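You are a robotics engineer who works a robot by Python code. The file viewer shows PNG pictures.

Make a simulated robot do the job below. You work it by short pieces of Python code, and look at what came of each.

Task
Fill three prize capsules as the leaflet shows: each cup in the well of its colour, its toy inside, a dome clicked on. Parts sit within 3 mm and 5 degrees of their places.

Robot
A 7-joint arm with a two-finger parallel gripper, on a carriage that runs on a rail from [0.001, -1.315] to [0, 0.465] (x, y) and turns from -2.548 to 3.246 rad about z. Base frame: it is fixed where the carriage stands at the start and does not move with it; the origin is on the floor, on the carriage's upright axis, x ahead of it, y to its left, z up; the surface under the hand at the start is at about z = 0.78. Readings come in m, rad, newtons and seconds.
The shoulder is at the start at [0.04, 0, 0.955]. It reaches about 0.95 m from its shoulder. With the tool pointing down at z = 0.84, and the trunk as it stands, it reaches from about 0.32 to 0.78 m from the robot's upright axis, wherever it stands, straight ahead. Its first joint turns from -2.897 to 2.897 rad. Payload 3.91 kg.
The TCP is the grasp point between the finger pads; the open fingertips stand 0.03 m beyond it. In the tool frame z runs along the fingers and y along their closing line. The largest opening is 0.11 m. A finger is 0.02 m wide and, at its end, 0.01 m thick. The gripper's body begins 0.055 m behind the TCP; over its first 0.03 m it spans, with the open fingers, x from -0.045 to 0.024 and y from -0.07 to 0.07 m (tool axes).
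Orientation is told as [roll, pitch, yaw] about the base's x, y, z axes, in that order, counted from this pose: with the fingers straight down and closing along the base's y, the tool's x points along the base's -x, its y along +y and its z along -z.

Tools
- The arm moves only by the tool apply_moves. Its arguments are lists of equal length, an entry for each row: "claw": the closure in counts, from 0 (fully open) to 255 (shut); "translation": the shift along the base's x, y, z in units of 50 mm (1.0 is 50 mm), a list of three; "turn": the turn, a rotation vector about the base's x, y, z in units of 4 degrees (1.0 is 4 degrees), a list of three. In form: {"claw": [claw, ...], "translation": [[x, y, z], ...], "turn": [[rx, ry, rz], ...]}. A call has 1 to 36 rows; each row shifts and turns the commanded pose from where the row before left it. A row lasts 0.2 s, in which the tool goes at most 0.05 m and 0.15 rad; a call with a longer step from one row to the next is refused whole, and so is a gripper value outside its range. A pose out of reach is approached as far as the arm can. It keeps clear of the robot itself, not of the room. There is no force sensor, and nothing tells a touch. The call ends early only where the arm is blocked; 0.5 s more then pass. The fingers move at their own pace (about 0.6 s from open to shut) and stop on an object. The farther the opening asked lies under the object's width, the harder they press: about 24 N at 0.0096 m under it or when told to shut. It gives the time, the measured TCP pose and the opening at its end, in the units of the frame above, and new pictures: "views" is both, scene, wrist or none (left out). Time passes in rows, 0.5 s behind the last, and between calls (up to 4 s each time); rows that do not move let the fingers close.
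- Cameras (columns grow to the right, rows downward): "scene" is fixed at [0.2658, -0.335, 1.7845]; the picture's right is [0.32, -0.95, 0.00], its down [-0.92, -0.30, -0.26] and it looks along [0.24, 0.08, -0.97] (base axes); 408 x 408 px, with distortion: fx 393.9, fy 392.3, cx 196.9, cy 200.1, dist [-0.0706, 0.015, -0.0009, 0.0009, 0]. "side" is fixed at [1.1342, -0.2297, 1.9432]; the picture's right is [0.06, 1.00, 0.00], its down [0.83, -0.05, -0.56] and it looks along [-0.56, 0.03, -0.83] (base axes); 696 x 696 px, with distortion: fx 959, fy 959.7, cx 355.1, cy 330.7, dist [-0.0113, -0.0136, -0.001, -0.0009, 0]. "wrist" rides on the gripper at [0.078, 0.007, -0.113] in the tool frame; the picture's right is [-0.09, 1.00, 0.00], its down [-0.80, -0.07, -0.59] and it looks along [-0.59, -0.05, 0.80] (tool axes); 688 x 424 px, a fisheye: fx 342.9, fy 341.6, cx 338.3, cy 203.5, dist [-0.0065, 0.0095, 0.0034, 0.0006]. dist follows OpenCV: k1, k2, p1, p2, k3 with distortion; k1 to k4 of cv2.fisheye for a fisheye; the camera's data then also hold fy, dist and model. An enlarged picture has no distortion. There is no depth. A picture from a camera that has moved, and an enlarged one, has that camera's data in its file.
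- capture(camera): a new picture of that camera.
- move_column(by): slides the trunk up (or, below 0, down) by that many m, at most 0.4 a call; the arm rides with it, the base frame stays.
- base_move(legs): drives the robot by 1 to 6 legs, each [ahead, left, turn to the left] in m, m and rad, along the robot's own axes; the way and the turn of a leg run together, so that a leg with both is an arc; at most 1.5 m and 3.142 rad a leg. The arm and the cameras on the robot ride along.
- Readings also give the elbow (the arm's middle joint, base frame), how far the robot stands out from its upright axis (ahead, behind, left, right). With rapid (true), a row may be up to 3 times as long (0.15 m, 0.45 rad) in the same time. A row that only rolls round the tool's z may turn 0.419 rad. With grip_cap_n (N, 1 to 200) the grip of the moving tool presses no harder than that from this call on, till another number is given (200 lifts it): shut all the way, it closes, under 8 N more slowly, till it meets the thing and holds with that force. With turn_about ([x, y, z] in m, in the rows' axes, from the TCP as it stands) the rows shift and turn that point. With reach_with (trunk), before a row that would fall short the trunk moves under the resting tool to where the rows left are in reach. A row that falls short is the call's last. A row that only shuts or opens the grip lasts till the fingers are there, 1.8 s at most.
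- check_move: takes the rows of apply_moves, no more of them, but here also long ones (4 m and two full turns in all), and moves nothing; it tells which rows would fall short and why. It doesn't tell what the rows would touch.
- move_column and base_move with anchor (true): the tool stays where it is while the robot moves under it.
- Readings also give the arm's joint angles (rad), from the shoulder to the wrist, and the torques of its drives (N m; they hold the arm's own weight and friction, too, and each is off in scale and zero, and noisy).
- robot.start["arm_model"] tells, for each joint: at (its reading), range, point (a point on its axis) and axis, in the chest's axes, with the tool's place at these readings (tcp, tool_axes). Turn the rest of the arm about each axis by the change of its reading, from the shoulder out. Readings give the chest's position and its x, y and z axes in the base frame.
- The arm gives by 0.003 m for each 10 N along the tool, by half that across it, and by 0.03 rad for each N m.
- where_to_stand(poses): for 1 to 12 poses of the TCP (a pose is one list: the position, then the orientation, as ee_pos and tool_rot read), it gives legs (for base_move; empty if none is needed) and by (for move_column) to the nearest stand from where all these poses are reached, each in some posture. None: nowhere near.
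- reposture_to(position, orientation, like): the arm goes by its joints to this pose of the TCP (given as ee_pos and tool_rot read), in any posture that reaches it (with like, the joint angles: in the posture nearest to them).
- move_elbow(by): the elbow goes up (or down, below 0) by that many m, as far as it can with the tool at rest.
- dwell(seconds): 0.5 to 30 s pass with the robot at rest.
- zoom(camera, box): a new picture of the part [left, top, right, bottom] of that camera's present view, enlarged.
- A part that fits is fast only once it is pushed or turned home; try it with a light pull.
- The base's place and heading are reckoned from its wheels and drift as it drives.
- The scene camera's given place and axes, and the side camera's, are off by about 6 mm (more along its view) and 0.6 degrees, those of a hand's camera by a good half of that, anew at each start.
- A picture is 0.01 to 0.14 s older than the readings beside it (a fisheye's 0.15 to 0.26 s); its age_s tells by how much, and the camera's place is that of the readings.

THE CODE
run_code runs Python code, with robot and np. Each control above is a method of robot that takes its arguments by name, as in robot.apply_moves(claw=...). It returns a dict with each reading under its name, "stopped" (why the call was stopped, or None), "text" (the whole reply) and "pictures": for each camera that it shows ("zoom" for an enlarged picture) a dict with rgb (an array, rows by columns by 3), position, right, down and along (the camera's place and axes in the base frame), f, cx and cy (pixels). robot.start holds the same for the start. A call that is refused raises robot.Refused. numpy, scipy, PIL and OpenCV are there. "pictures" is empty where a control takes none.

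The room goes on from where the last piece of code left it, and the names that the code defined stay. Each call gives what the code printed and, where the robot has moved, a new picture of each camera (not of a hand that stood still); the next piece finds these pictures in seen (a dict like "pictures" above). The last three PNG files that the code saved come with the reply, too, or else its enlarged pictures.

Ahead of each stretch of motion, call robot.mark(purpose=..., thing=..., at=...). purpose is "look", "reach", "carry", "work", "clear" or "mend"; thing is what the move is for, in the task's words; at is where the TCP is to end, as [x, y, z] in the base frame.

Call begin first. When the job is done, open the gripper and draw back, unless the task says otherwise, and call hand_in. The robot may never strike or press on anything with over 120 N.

Request:
begin()

```text
The code runs in /workdir/runs/start0.
time: 0.0
ee_pos: [0.5443, -0.1462, 1.0418]
tool_rot: [0.0, 0.0, 0.001]
gripper_width: 0.1102
joint angles: [0.272, 0.356, -0.016, 1.463, 0.005, 1.323, -0.288]
joint torques: [0.47, -17.6, 1.74, -7.98, 0.03, -0.08, 0.15]
elbow: [0.2035, -0.0459, 1.2983]
trunk travel left (down, up): [-0.4, 0.19]
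robot x, y, heading: [0.0003, -0.0003, -0.001]
stands out: [0.593, 0.209, 0.675, 1.525]
chest position: [0.0002, -0.0002, 0.9563]
chest axes: [[1.0, 0.0, 0.0], [0.0, 1.0, 0.0], [0.0, 0.0, 1.0]]
at 0 s; pictures: scene, wrist, side
```

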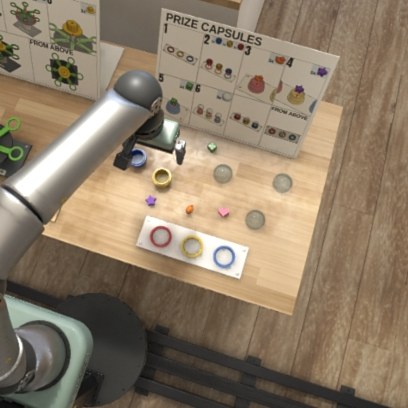

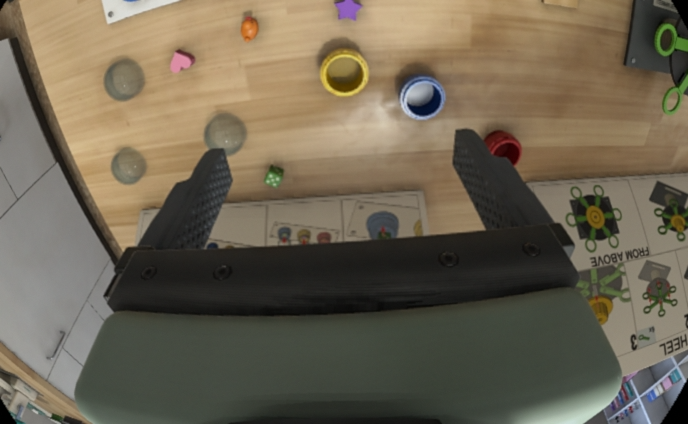

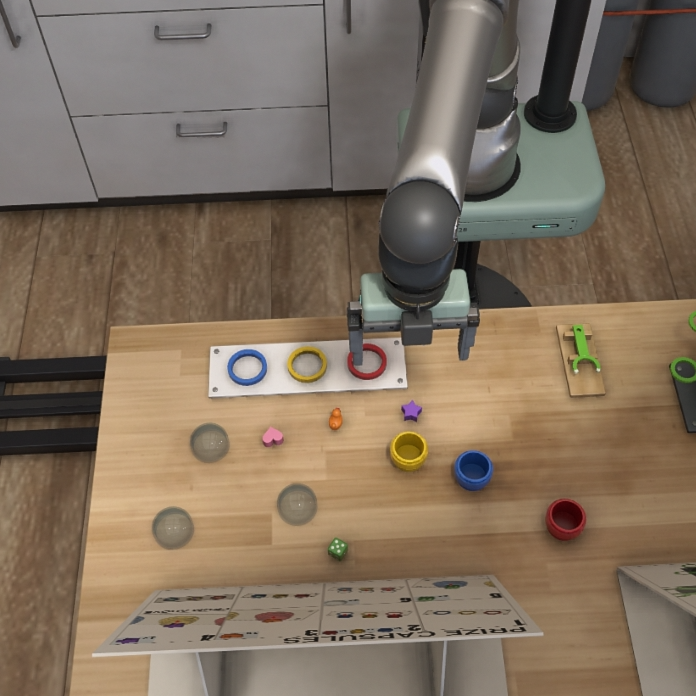

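```python
from PIL import Image
import cv2
def sv(p,name):
    Image.fromarray(p['rgb']).save(name)
r=robot.zoom(camera="scene", box=[150,5,345,165])
print(r['text']); print(r['pictures']['zoom']['rgb'].shape)
sv(r['pictures']['zoom'],'a.png')
r=robot.zoom(camera="scene", box=[155,15,255,115])
sv(r['pictures']['zoom'],'b.png')
r=robot.zoom(camera="scene", box=[235,45,335,145])
sv(r['pictures']['zoom'],'c.png')
print({k:(v if k!='pictures' else None) for k,v in robot.start.items()})
```

```text
2.05 times; it has an f, cx and cy of its own
(408, 408, 3)
{'stopped': None, 'text': 'time: 0.0\nee_pos: [0.5443, -0.1462, 1.0418]\ntool_rot: [0.0, 0.0, 0.001]\ngripper_width: 0.1102\njoint angles: [0.272, 0.356, -0.016, 1.463, 0.005, 1.323, -0.288]\njoint torques: [0.47, -17.6, 1.74, -7.98, 0.03, -0.08, 0.15]\nelbow: [0.2035, -0.0459, 1.2983]\ntrunk travel left (down, up): [-0.4, 0.19]\nrobot x, y, heading: [0.0003, -0.0003, -0.001]\nstands out: [0.593, 0.209, 0.675, 1.525]\nchest position: [0.0002, -0.0002, 0.9563]\nchest axes: [[1.0, 0.0, 0.0], [0.0, 1.0, 0.0], [0.0, 0.0, 1.0]]', 'time': 0.0, 'ee_pos': [0.5443, -0.1462, 1.0418], 'tool_rot': [0.0, 0.0, 0.001], 'gripper_width': 0.1102, 'joint angles': [0.272, 0.356, -0.016, 1.463, 0.005, 1.323, -0.288], 'joint torques': [0.47, -17.6, 1.74, -7.98, 0.03, -0.08, 0.15], 'elbow': [0.2035, -0.0459, 1.2983], 'trunk travel left (down, up)': [-0.4, 0.19], 'robot x, y, heading': [0.0003, -0.0003, -0.001], 'stands out': [0.593, 0.209, 0.675, 1.525], 'chest position': [0.0002, -0.0002, 0.9563], 'chest axes': [[1.0, 0.0, 0.0], [0.0, 1.0, 0.0], [0.0, 0.0, 1.0]], 'pictures': None, 'arm_model': {'at': [0.27279, 0.3557, -0.01536, 1.46224, 0.00541, 1.32348, -0.28833], 'range': [[-2.86234, 2.86234], [-1.46608, 2.05949], [-2.56563, 2.56563], [0.03491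, 2.56563], [-2.86234, 2.86234], [-2.00713, 2.00713], [-3.00197, 3.00197]], 'point': [[0.04, 0.0, -0.16], [0.04, 0.0, 0.0], [0.0782, -0.0107, 0.1069], [0.2014, -0.0458, 0.343], [0.3174, -0.08, 0.3515], [0.545, -0.1475, 0.2916], [0.545, -0.1475, 0.2216]], 'axis': [[0.0, 0.0, -1.0], [0.2694, 0.963, 0.0], [0.3354, -0.0938, 0.9374], [0.2832, 0.959, -0.0053], [0.9295, -0.2759, -0.2447], [0.2845, 0.9587, 0.0], [0.0, -0.0001, -1.0]], 'slides': [False, False, False, False, False, False, False], 'tcp': [0.545, -0.1475, 0.0866], 'tool_axes': [[-1.0, 0.0002, 0.0], [0.0002, 1.0, -0.0001], [0.0, -0.0001, -1.0]]}}
at 0 s; pictures: a.png, b.png, c.png
```

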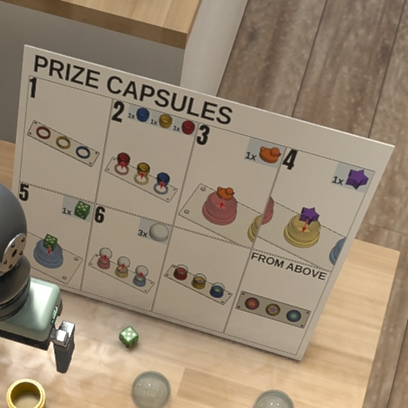

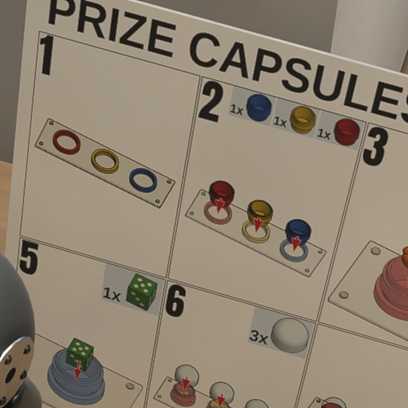

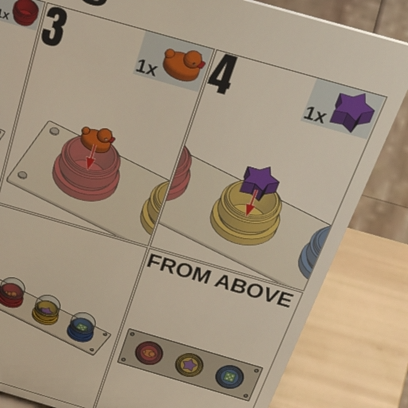

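```python
def zs(cam,box,name,up=2):
    r=robot.zoom(camera=cam, box=box)
    p=r['pictures']['zoom']
    im=Image.fromarray(p['rgb'])
    if up!=1: im=im.resize((int(im.width*up),int(im.height*up)),Image.LANCZOS)
    im.save(name)
    return p
zs('scene',[158,70,226,138],'a.png')
zs('scene',[190,80,258,148],'b.png')
zs('scene',[240,90,308,158],'c.png')
```

```text
at 0 s; pictures: a.png, b.png, c.png
```

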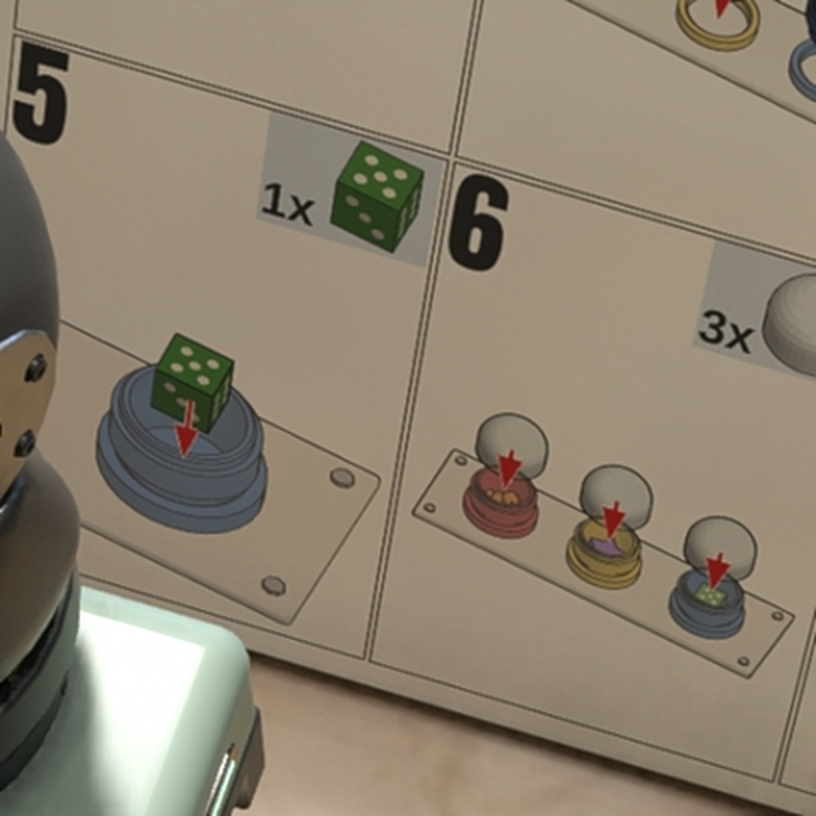

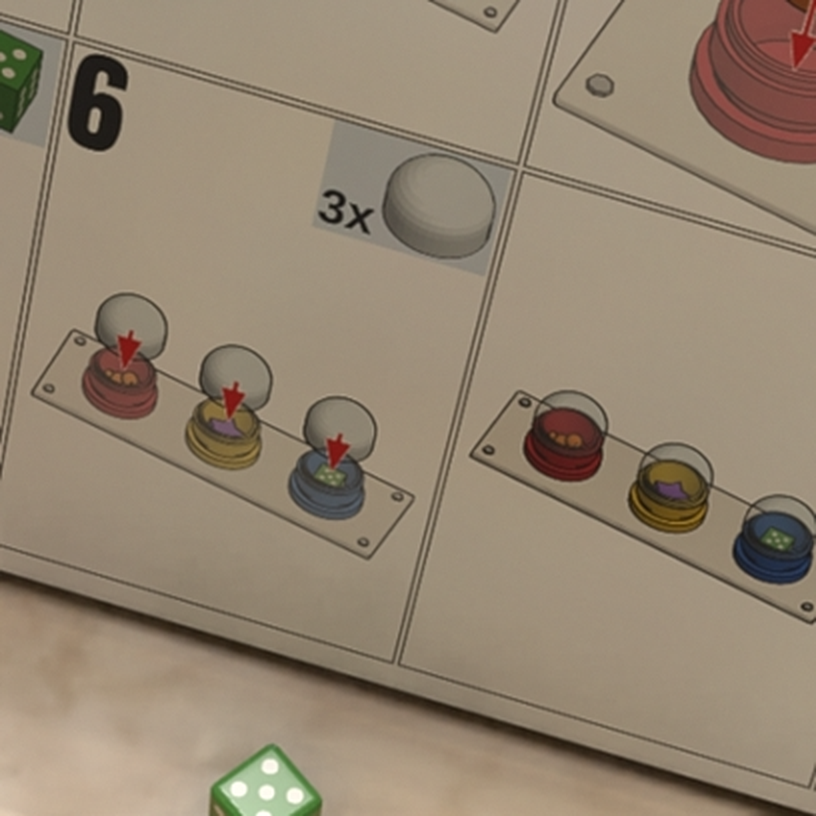

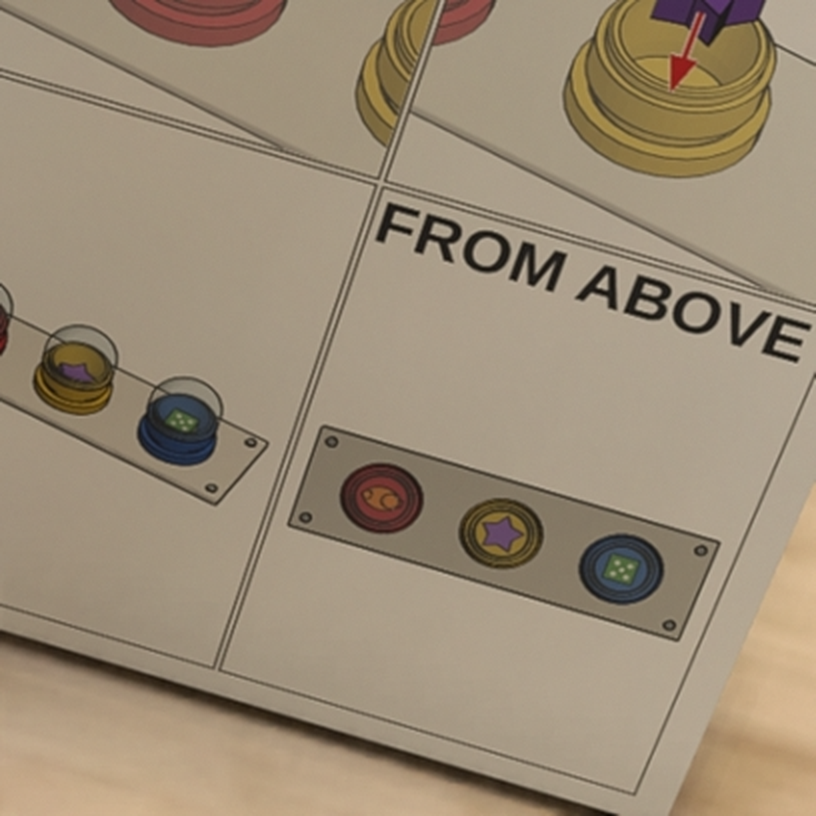

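```python
zs('scene',[262,123,304,147],'a.png',2.5)
zs('side',[200,310,420,420],'b.png',1.5)
zs('side',[370,390,600,560],'c.png',1.5)
```

```text
at 0 s; pictures: a.png, b.png, c.png
```

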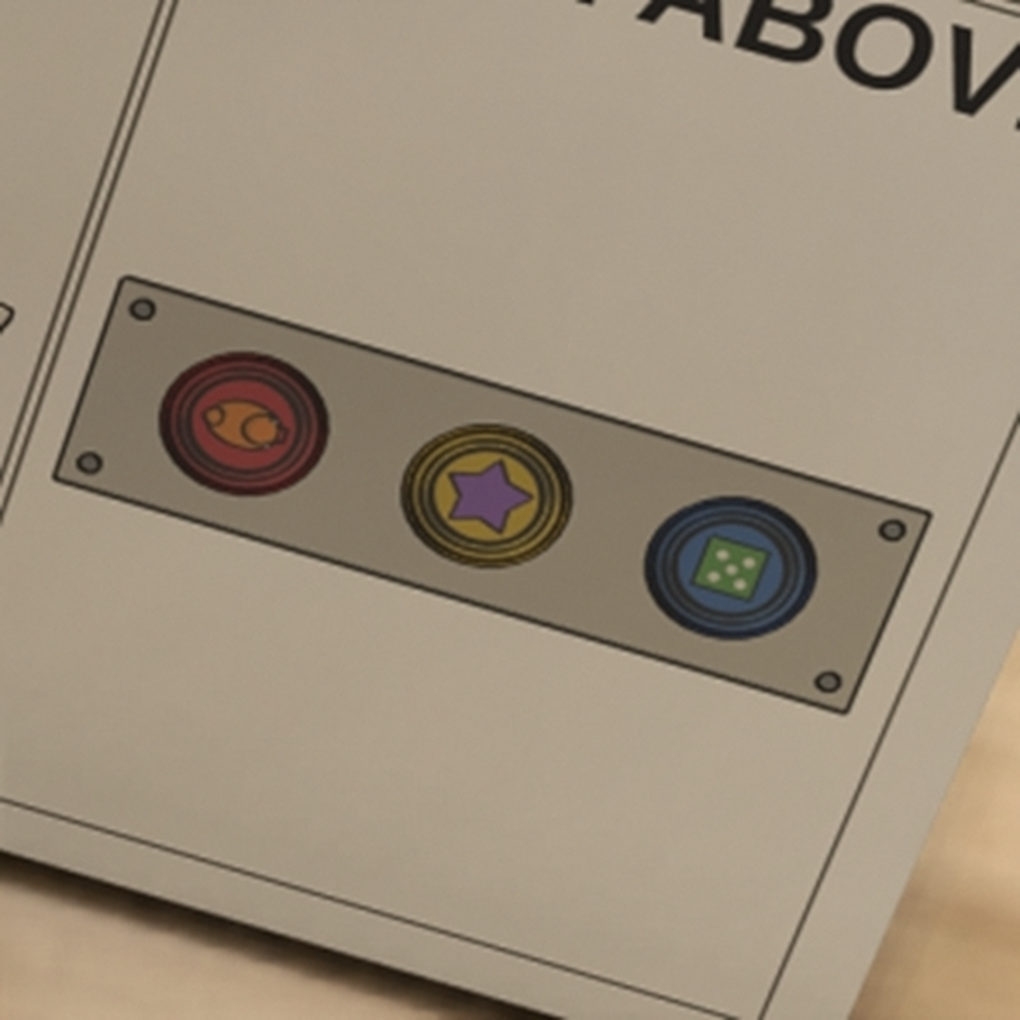

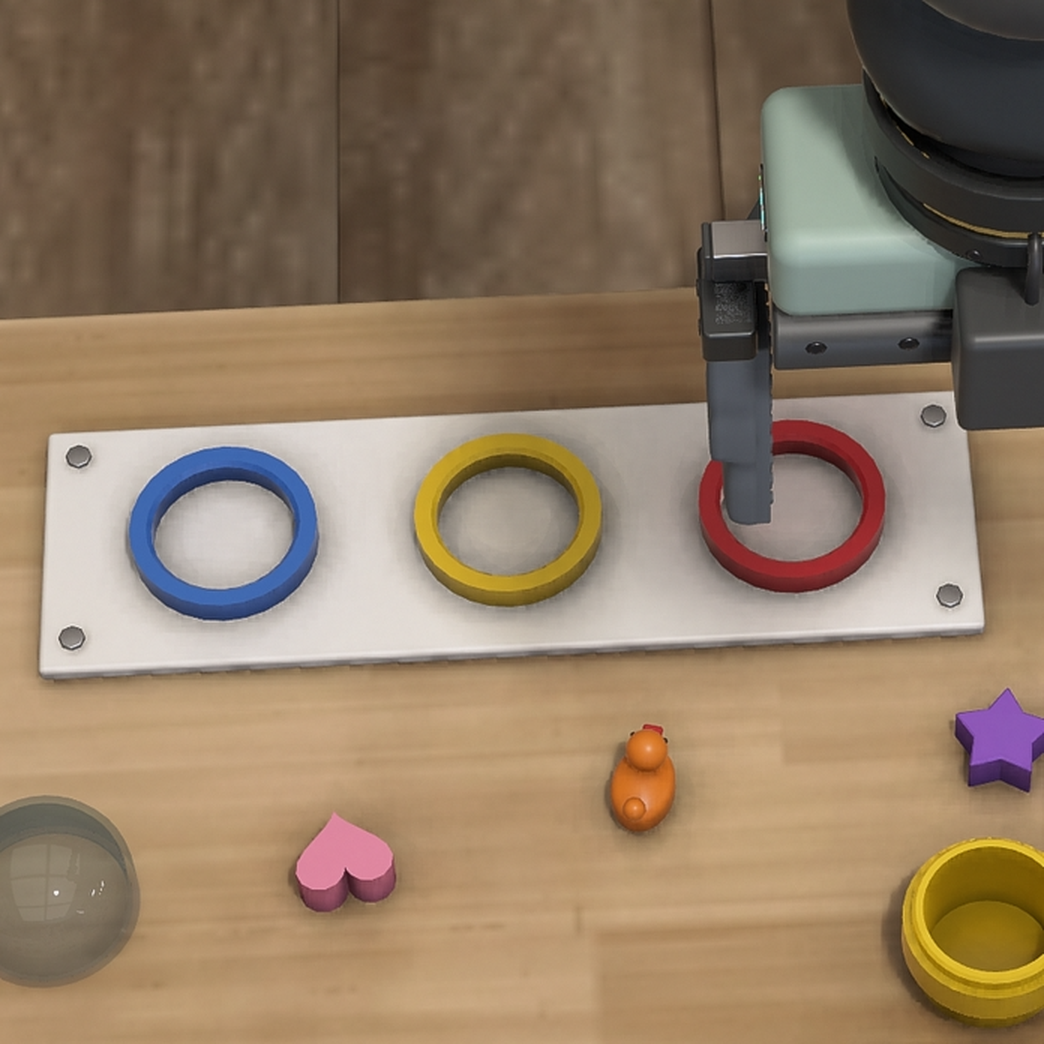

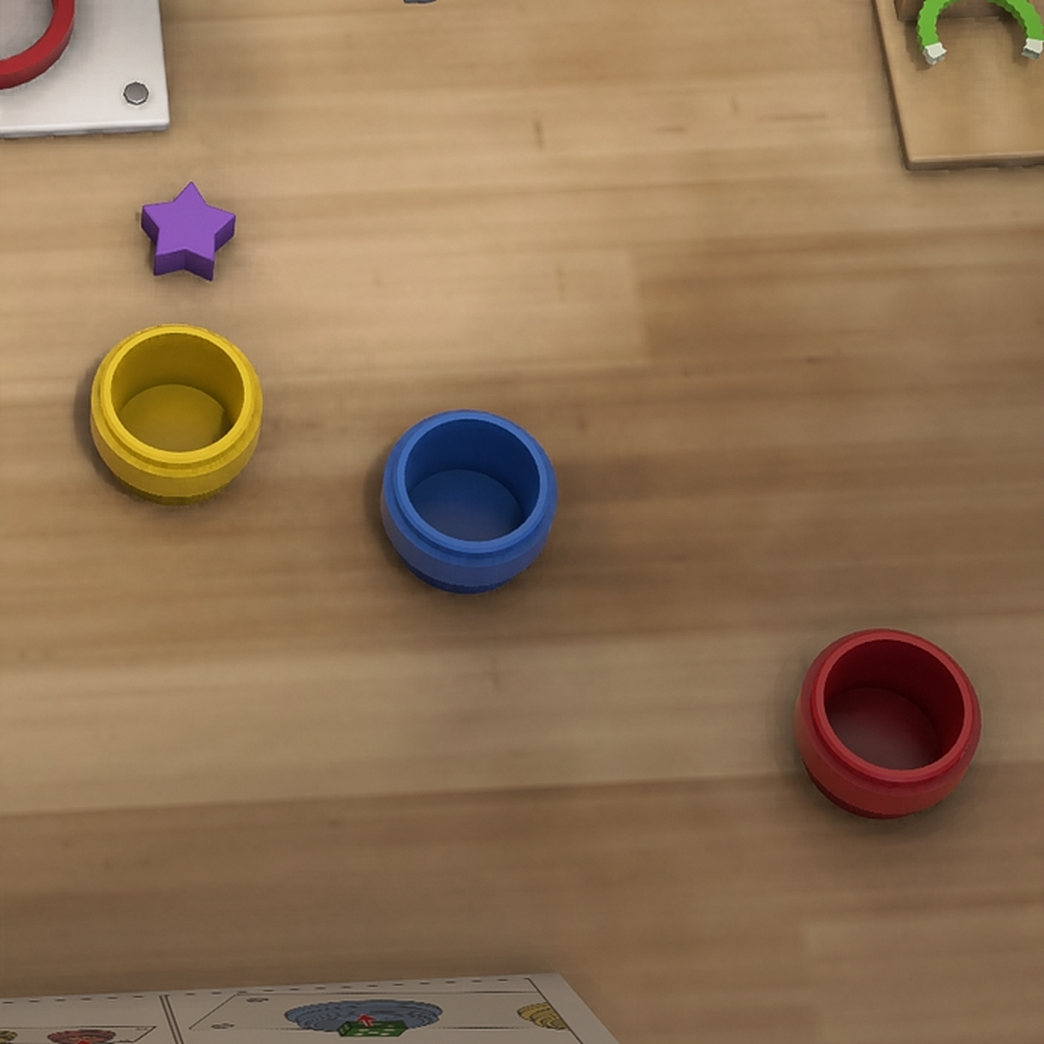

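```python
zs('side',[140,410,340,570],'a.png',1.5)
zs('side',[265,470,375,580],'b.png',1.5)
zs('side',[380,395,500,505],'c.png',1.5)
```

```text
at 0 s; pictures: a.png, b.png, c.png
```

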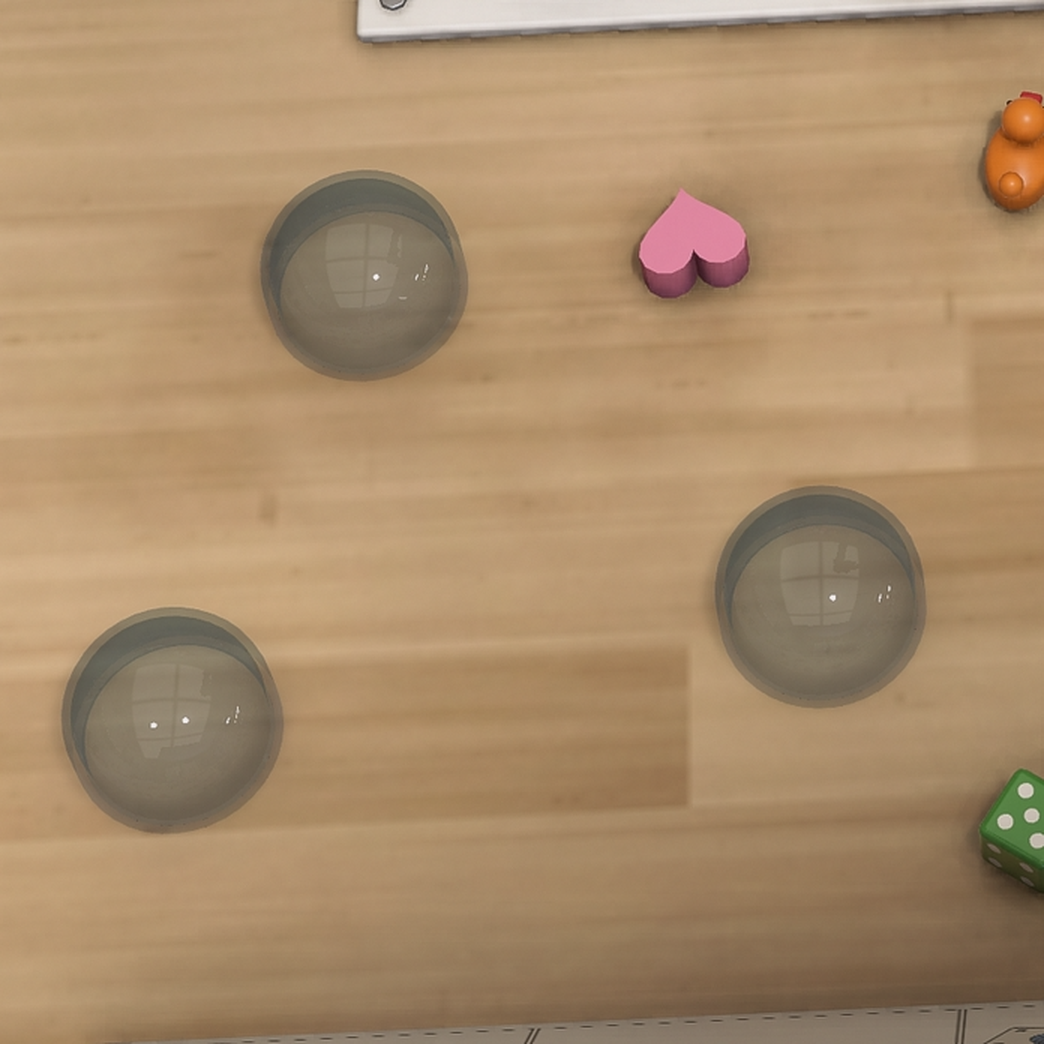

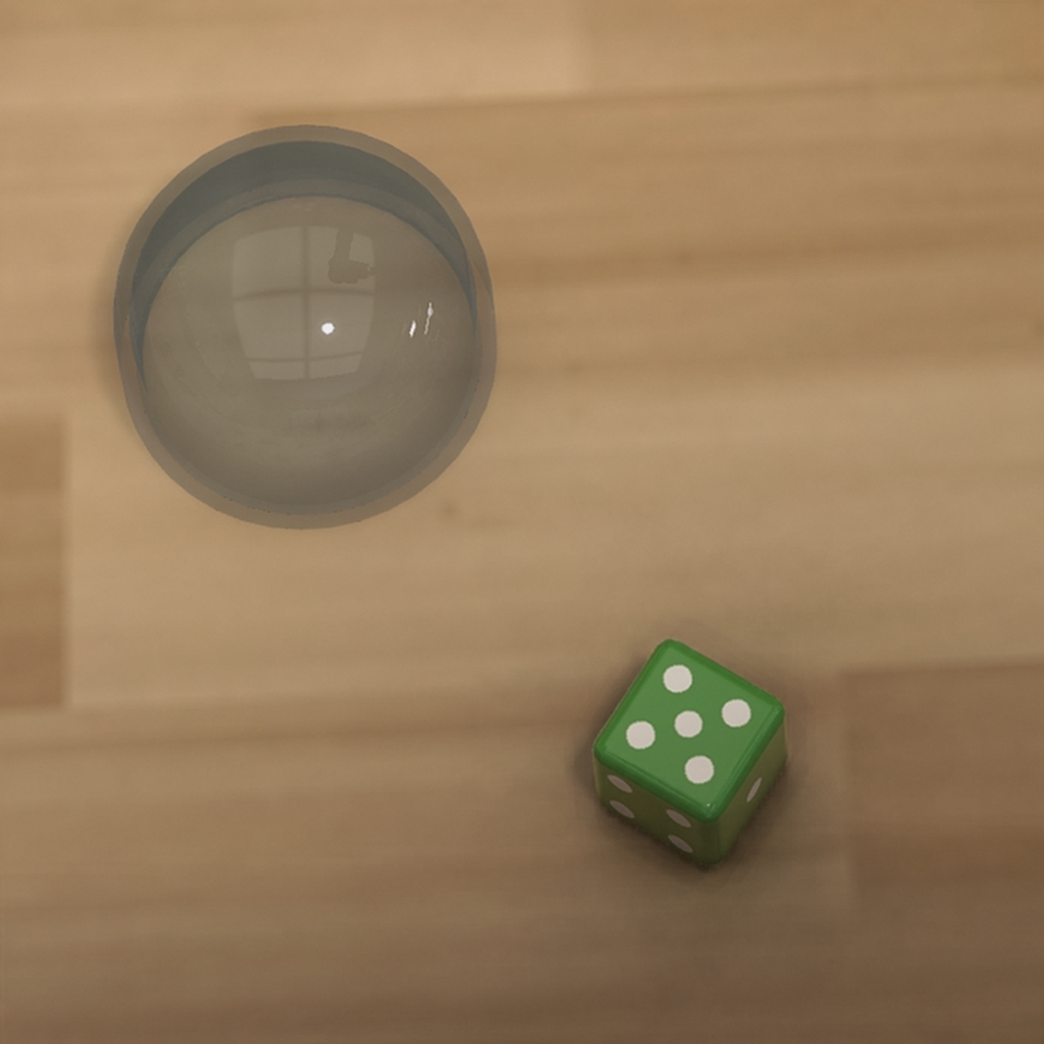

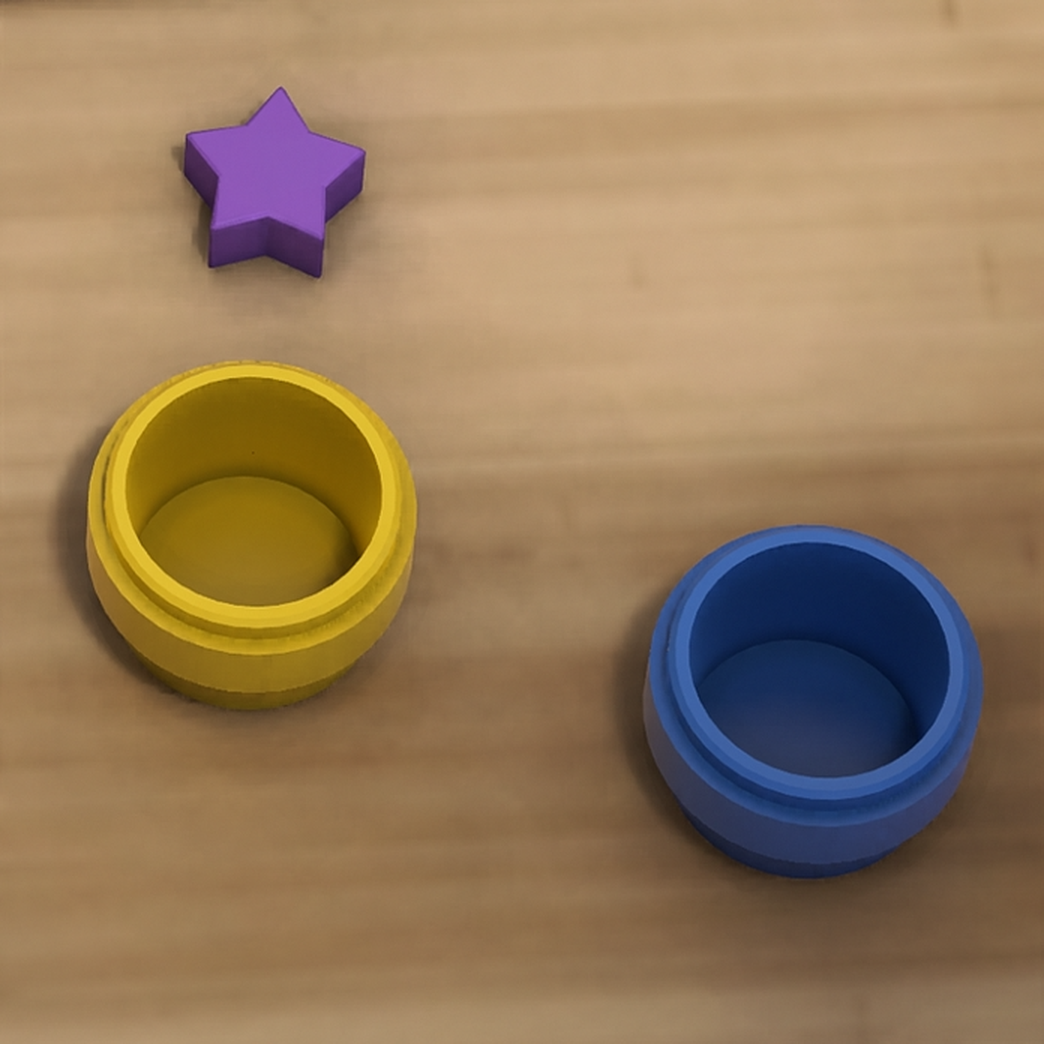

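```python
p=zs('wrist',[300,0,460,130],'a.png',1.5)
print({k:v for k,v in p.items() if k!='rgb'}, p['rgb'].shape)
zs('wrist',[90,0,300,200],'b.png',1.5)
zs('scene',[125,135,305,285],'c.png',2.5)
for c,p in robot.start['pictures'].items(): print(c,{k:v for k,v in p.items() if k!='rgb'})
```

```text
{'position': array([ 0.4658, -0.14  ,  1.1535]), 'right': array([8.89e-02, 9.96e-01, 2.00e-04]), 'down': array([ 0.8004, -0.0716,  0.5952]), 'along': array([ 0.5929, -0.0527, -0.8036]), 'f': 1242.9, 'cx': 158.7, 'cy': 924.1, 'age_s': 0.244} (688, 688, 3)
scene {'position': array([ 0.2658, -0.335 ,  1.7845]), 'right': array([ 0.315 , -0.9491,  0.    ]), 'down': array([-0.9172, -0.3044, -0.2571]), 'along': array([ 0.2441,  0.081 , -0.9664]), 'f': 393.9, 'cx': 196.9, 'cy': 200.1, 'fy': 392.3, 'dist': array([-0.0706,  0.015 , -0.0009,  0.0009,  0.    ]), 'model': 'radial', 'age_s': 0.073}
wrist {'position': array([ 0.4658, -0.14  ,  1.1535]), 'right': array([8.89e-02, 9.96e-01, 2.00e-04]), 'down': array([ 0.8004, -0.0716,  0.5952]), 'along': array([ 0.5929, -0.0527, -0.8036]), 'f': 342.9, 'cx': 338.3, 'cy': 203.5, 'fy': 341.6, 'dist': array([-0.0065,  0.0095,  0.0034,  0.0006]), 'model': 'fisheye', 'age_s': 0.244}
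side {'position': array([ 1.1342, -0.2297,  1.9432]), 'right': array([0.0567, 0.9984, 0.    ]), 'down': array([ 0.8266, -0.047 , -0.5608]), 'along': array([-0.5599,  0.0318, -0.828 ]), 'f': 959.0, 'cx': 355.1, 'cy': 330.7, 'fy': 959.7, 'dist': array([-0.0113, -0.0136, -0.001 , -0.0009,  0.    ]), 'model': 'radial', 'age_s': 0.124}
at 0 s; pictures: a.png, b.png, c.png
```

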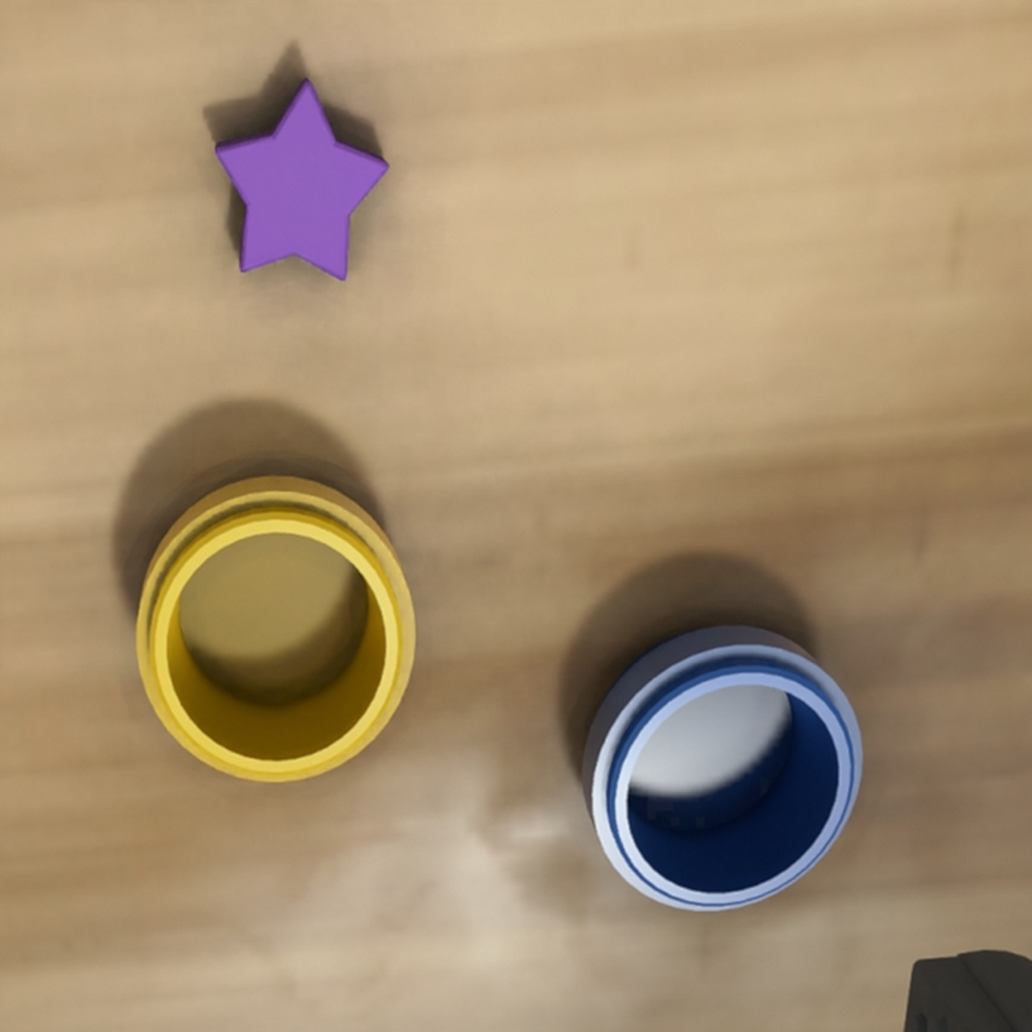

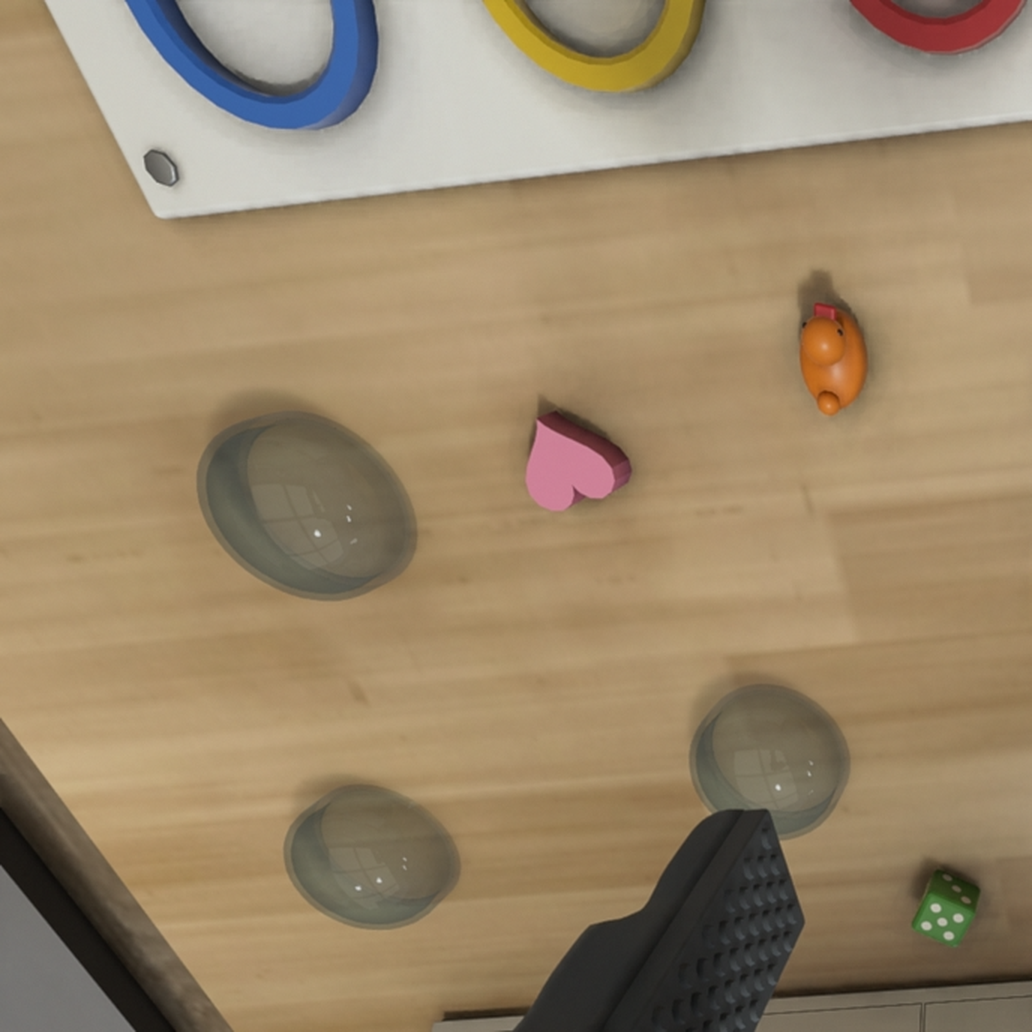

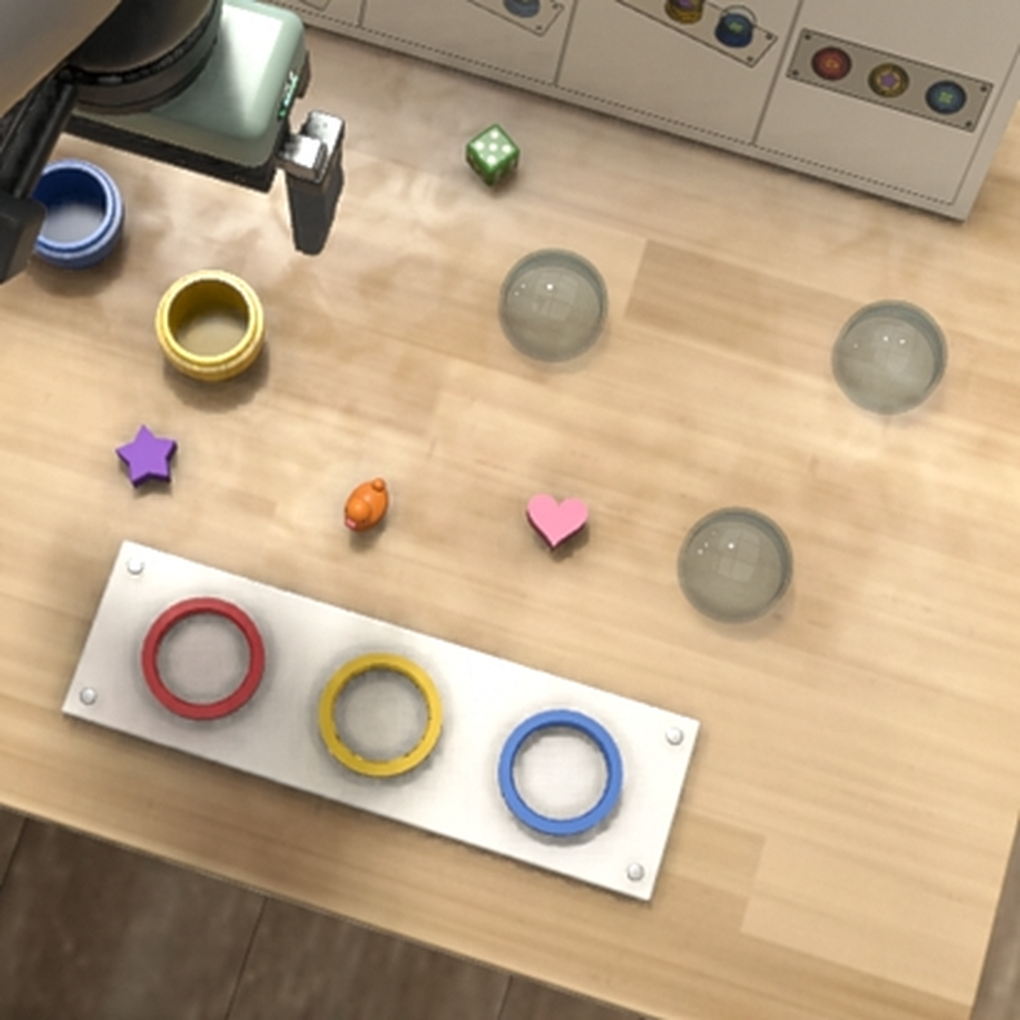

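```python
from scipy.spatial.transform import Rotation as Rot
from scipy.optimize import least_squares
from scipy import ndimage as ndi
R0=np.diag([-1.,1.,-1.])
def toolR(rpy): return Rot.from_euler('xyz',rpy).as_matrix()@R0
CORR={'scene':np.zeros(6),'side':np.zeros(6),'wrist':np.zeros(6)}  # camera-frame shift, rotvec
def pose(p,corr=None):
    c=(corr or CORR)[p['cam']]
    R=np.array([p['right'],p['down'],p['along']]).T
    U,_,Vt=np.linalg.svd(R); R=U@Vt
    C=np.array(p['position'])+R@c[:3]
    R=R@Rot.from_rotvec(c[3:]).as_matrix()
    ex=(corr or CORR).get(p.get('key'))
    if ex is not None:
        C=C+ex[:3]; R=Rot.from_rotvec(ex[3:]).as_matrix()@R
    return C,R
def proj(p,X,corr=None):
    C,R=pose(p,corr); X=np.asarray(X,float)
    Y=(X-C)@R
    x=Y[...,0]/Y[...,2]; y=Y[...,1]/Y[...,2]
    m=p.get('model')
    if m=='radial':
        k1,k2,p1,p2,k3=p['dist']; r2=x*x+y*y; s=1+k1*r2+k2*r2**2+k3*r2**3
        x,y=x*s+2*p1*x*y+p2*(r2+2*x*x), y*s+p1*(r2+2*y*y)+2*p2*x*y
    elif m=='fisheye':
        k=p['dist']; r=np.hypot(Y[...,0],Y[...,1])+1e-12; t=np.arctan2(r,Y[...,2])
        td=t*(1+k[0]*t**2+k[1]*t**4+k[2]*t**6+k[3]*t**8)
        x=Y[...,0]*td/r; y=Y[...,1]*td/r
    return np.stack([p['f']*x+p['cx'],p.get('fy',p['f'])*y+p['cy']],-1)
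def ray(p,uv,corr=None):
    C,R=pose(p,corr); uv=np.asarray(uv,float); sh=uv.shape[:-1]
    m=p.get('model'); K=np.array([[p['f'],0,p['cx']],[0,p.get('fy',p['f']),p['cy']],[0,0,1]])
    if m=='radial': xy=cv2.undistortPoints(uv.reshape(-1,1,2),K,np.array(p['dist'])).reshape(*sh,2)
    elif m=='fisheye': xy=cv2.fisheye.undistortPoints(uv.reshape(-1,1,2),K,np.array(p['dist'])).reshape(*sh,2)
    else: xy=(uv-[p['cx'],p['cy']])/p['f']
    d=np.concatenate([xy,np.ones(sh+(1,))],-1)@R.T
    return C,d/np.linalg.norm(d,axis=-1,keepdims=True)
def onz(p,uv,z,corr=None):
    C,d=ray(p,uv,corr); t=(z-C[2])/d[...,2]
    return C+d*t[...,None]
def tri(obs,corr=None):
    A=np.zeros((3,3));b=np.zeros(3)
    for p,uv in obs:
        C,d=ray(p,uv,corr); M=np.eye(3)-np.outer(d,d); A+=M;b+=M@C
    X=np.linalg.solve(A,b)
    return X,[np.linalg.norm(np.cross(X-ray(p,uv,corr)[0],ray(p,uv,corr)[1])) for p,uv in obs]
RAW={}
for c,p in robot.start['pictures'].items():
    RAW[c]=dict(p,cam=c)
S0=dict(RAW)
WKEY='w0'
def Z(cam,box):
    r=robot.zoom(camera=cam,box=[int(round(b)) for b in box]); p=dict(r['pictures']['zoom'],cam=cam)
    if cam=='wrist': p['key']=WKEY
    return p
def ZA(cam,X,half):
    uv=proj(RAW[cam],X); H,W=RAW[cam]['rgb'].shape[:2]
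    l=np.clip(uv[0]-half,0,W-2*half); t=np.clip(uv[1]-half,0,H-2*half)
    return Z(cam,[l,t,l+2*half,t+2*half])
def show(p,name,up=1.5,pts=None,curves=None):
    im=cv2.resize(p['rgb'],None,fx=up,fy=up,interpolation=cv2.INTER_CUBIC)
    for cu in (curves or []):
        uv=(proj(p,cu)+0.5)*up-0.5
        cv2.polylines(im,[np.round(uv*16).astype(np.int32)],False,(0,255,255),1,cv2.LINE_AA,4)
    if pts is not None:
        for q in np.atleast_2d((proj(p,pts)+0.5)*up-0.5):
            cv2.drawMarker(im,(int(round(q[0])),int(round(q[1]))),(0,255,0),cv2.MARKER_CROSS,9,1)
    if name: Image.fromarray(im).save(name)
    return im
pix={'star':((411,410),(150.5,200.5),(347,7)),'duck':((335,418),(189.7,209),(249,27)),'die':((337,546),(212,146.5),(274,177)),
'heart':((273,435),(223.5,211.5),(181,61)),'cupY':((409,447),(162,176),(344,73)),'cupB':((473,466),(137,158),(423,97)),'cupR':((566,516),None,(505,150)),
'domeA':((209,442),(255,219),(124,80)),'domeB':((297,503),(222.7,173.5),(225,133)),'domeC':((173,527),(282,182.5),(129,166)),
'wB':((247,366),(224,256),None),'wY':((307,363),(192,246),None),'wR':((367,360),(161,236),None)}
P={}
for k,(a,b,c) in pix.items():
    obs=[(RAW[n],u) for n,u in zip(('side','scene','wrist'),(a,b,c)) if u is not None]
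    X,e=tri(obs); P[k]=X; print(k,X.round(4),np.round(e,4))
```

```text
star [ 0.4848 -0.1272  0.7763] [0.0125 0.0078 0.0076]
duck [ 0.4937 -0.233   0.7842] [0.012  0.0088 0.0059]
die [ 0.6792 -0.2365  0.7906] [0.0099 0.0084 0.006 ]
heart [ 0.5154 -0.3183  0.7872] [0.0122 0.0098 0.006 ]
cupY [ 0.553  -0.1371  0.8003] [0.0123 0.0087 0.0071]
cupB [ 0.5841 -0.0539  0.7949] [0.0115 0.0107 0.0085]
cupR [0.6629 0.0606 0.7974] [0.0068 0.0068]
domeA [ 0.521  -0.4028  0.7884] [0.0104 0.0086 0.005 ]
domeB [ 0.615  -0.2867  0.7849] [0.0108 0.0081 0.0056]
domeC [ 0.6397 -0.4443  0.7882] [0.0094 0.0081 0.0049]
wB [ 0.3999 -0.3529  0.7793] [0.0101 0.0101]
wY [ 0.3989 -0.2671  0.777 ] [0.0101 0.0101]
wR [ 0.3985 -0.1815  0.7754] [0.011 0.011]
at 0 s; pictures: none, as the robot has not moved
```

```python
T0={'side':[],'scene':[],'wrist':[]}
for l in range(80,640,140):
    for t in (290,430):
        T0['side'].append(Z('side',[min(l,696-160),t,min(l,696-160)+160,t+160]))
for l in (110,170,230):
    for t in (120,180,240):
        T0['scene'].append(Z('scene',[l,t,l+72,t+72]))
T0['scene'].append(Z('scene',[30,160,110,240]))
for l in range(40,620,110):
    for t in (0,100):
        T0['wrist'].append(Z('wrist',[l,t,min(l+130,688),t+130]))
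def ortho(tiles,x0,x1,y0,y1,z,res=0.0004,corr=None):
    xs=np.arange(x0,x1,res); ys=np.arange(y0,y1,res)
    G=np.stack(np.meshgrid(xs,ys,indexing='ij')+[np.full((len(xs),len(ys)),z)] if False else list(np.meshgrid(xs,ys,indexing='ij'))+[np.full((len(xs),len(ys)),z)],-1)
    out=np.zeros(G.shape,np.uint8); best=np.zeros(G.shape[:2]); idx=-np.ones(G.shape[:2],int)
    for i,p in enumerate(tiles):
        uv=proj(p,G,corr).astype(np.float32); H,W=p['rgb'].shape[:2]
        m=np.minimum(np.minimum(uv[...,0],W-1-uv[...,0]),np.minimum(uv[...,1],H-1-uv[...,1]))
        im=cv2.remap(p['rgb'],uv[...,0],uv[...,1],cv2.INTER_CUBIC)
        s=m>best; out[s]=im[s]; best[s]=m[s]; idx[s]=i
    return out,idx
O={}
for c,n in zip(('side','scene','wrist'),'abc'):
    O[c]=ortho(T0[c],0.32,0.76,-0.56,0.16,0.78,0.0005)
    Image.fromarray(O[c][0]).save(n+'.png')
```

```text
at 0 s; pictures: a.png, b.png, c.png
```

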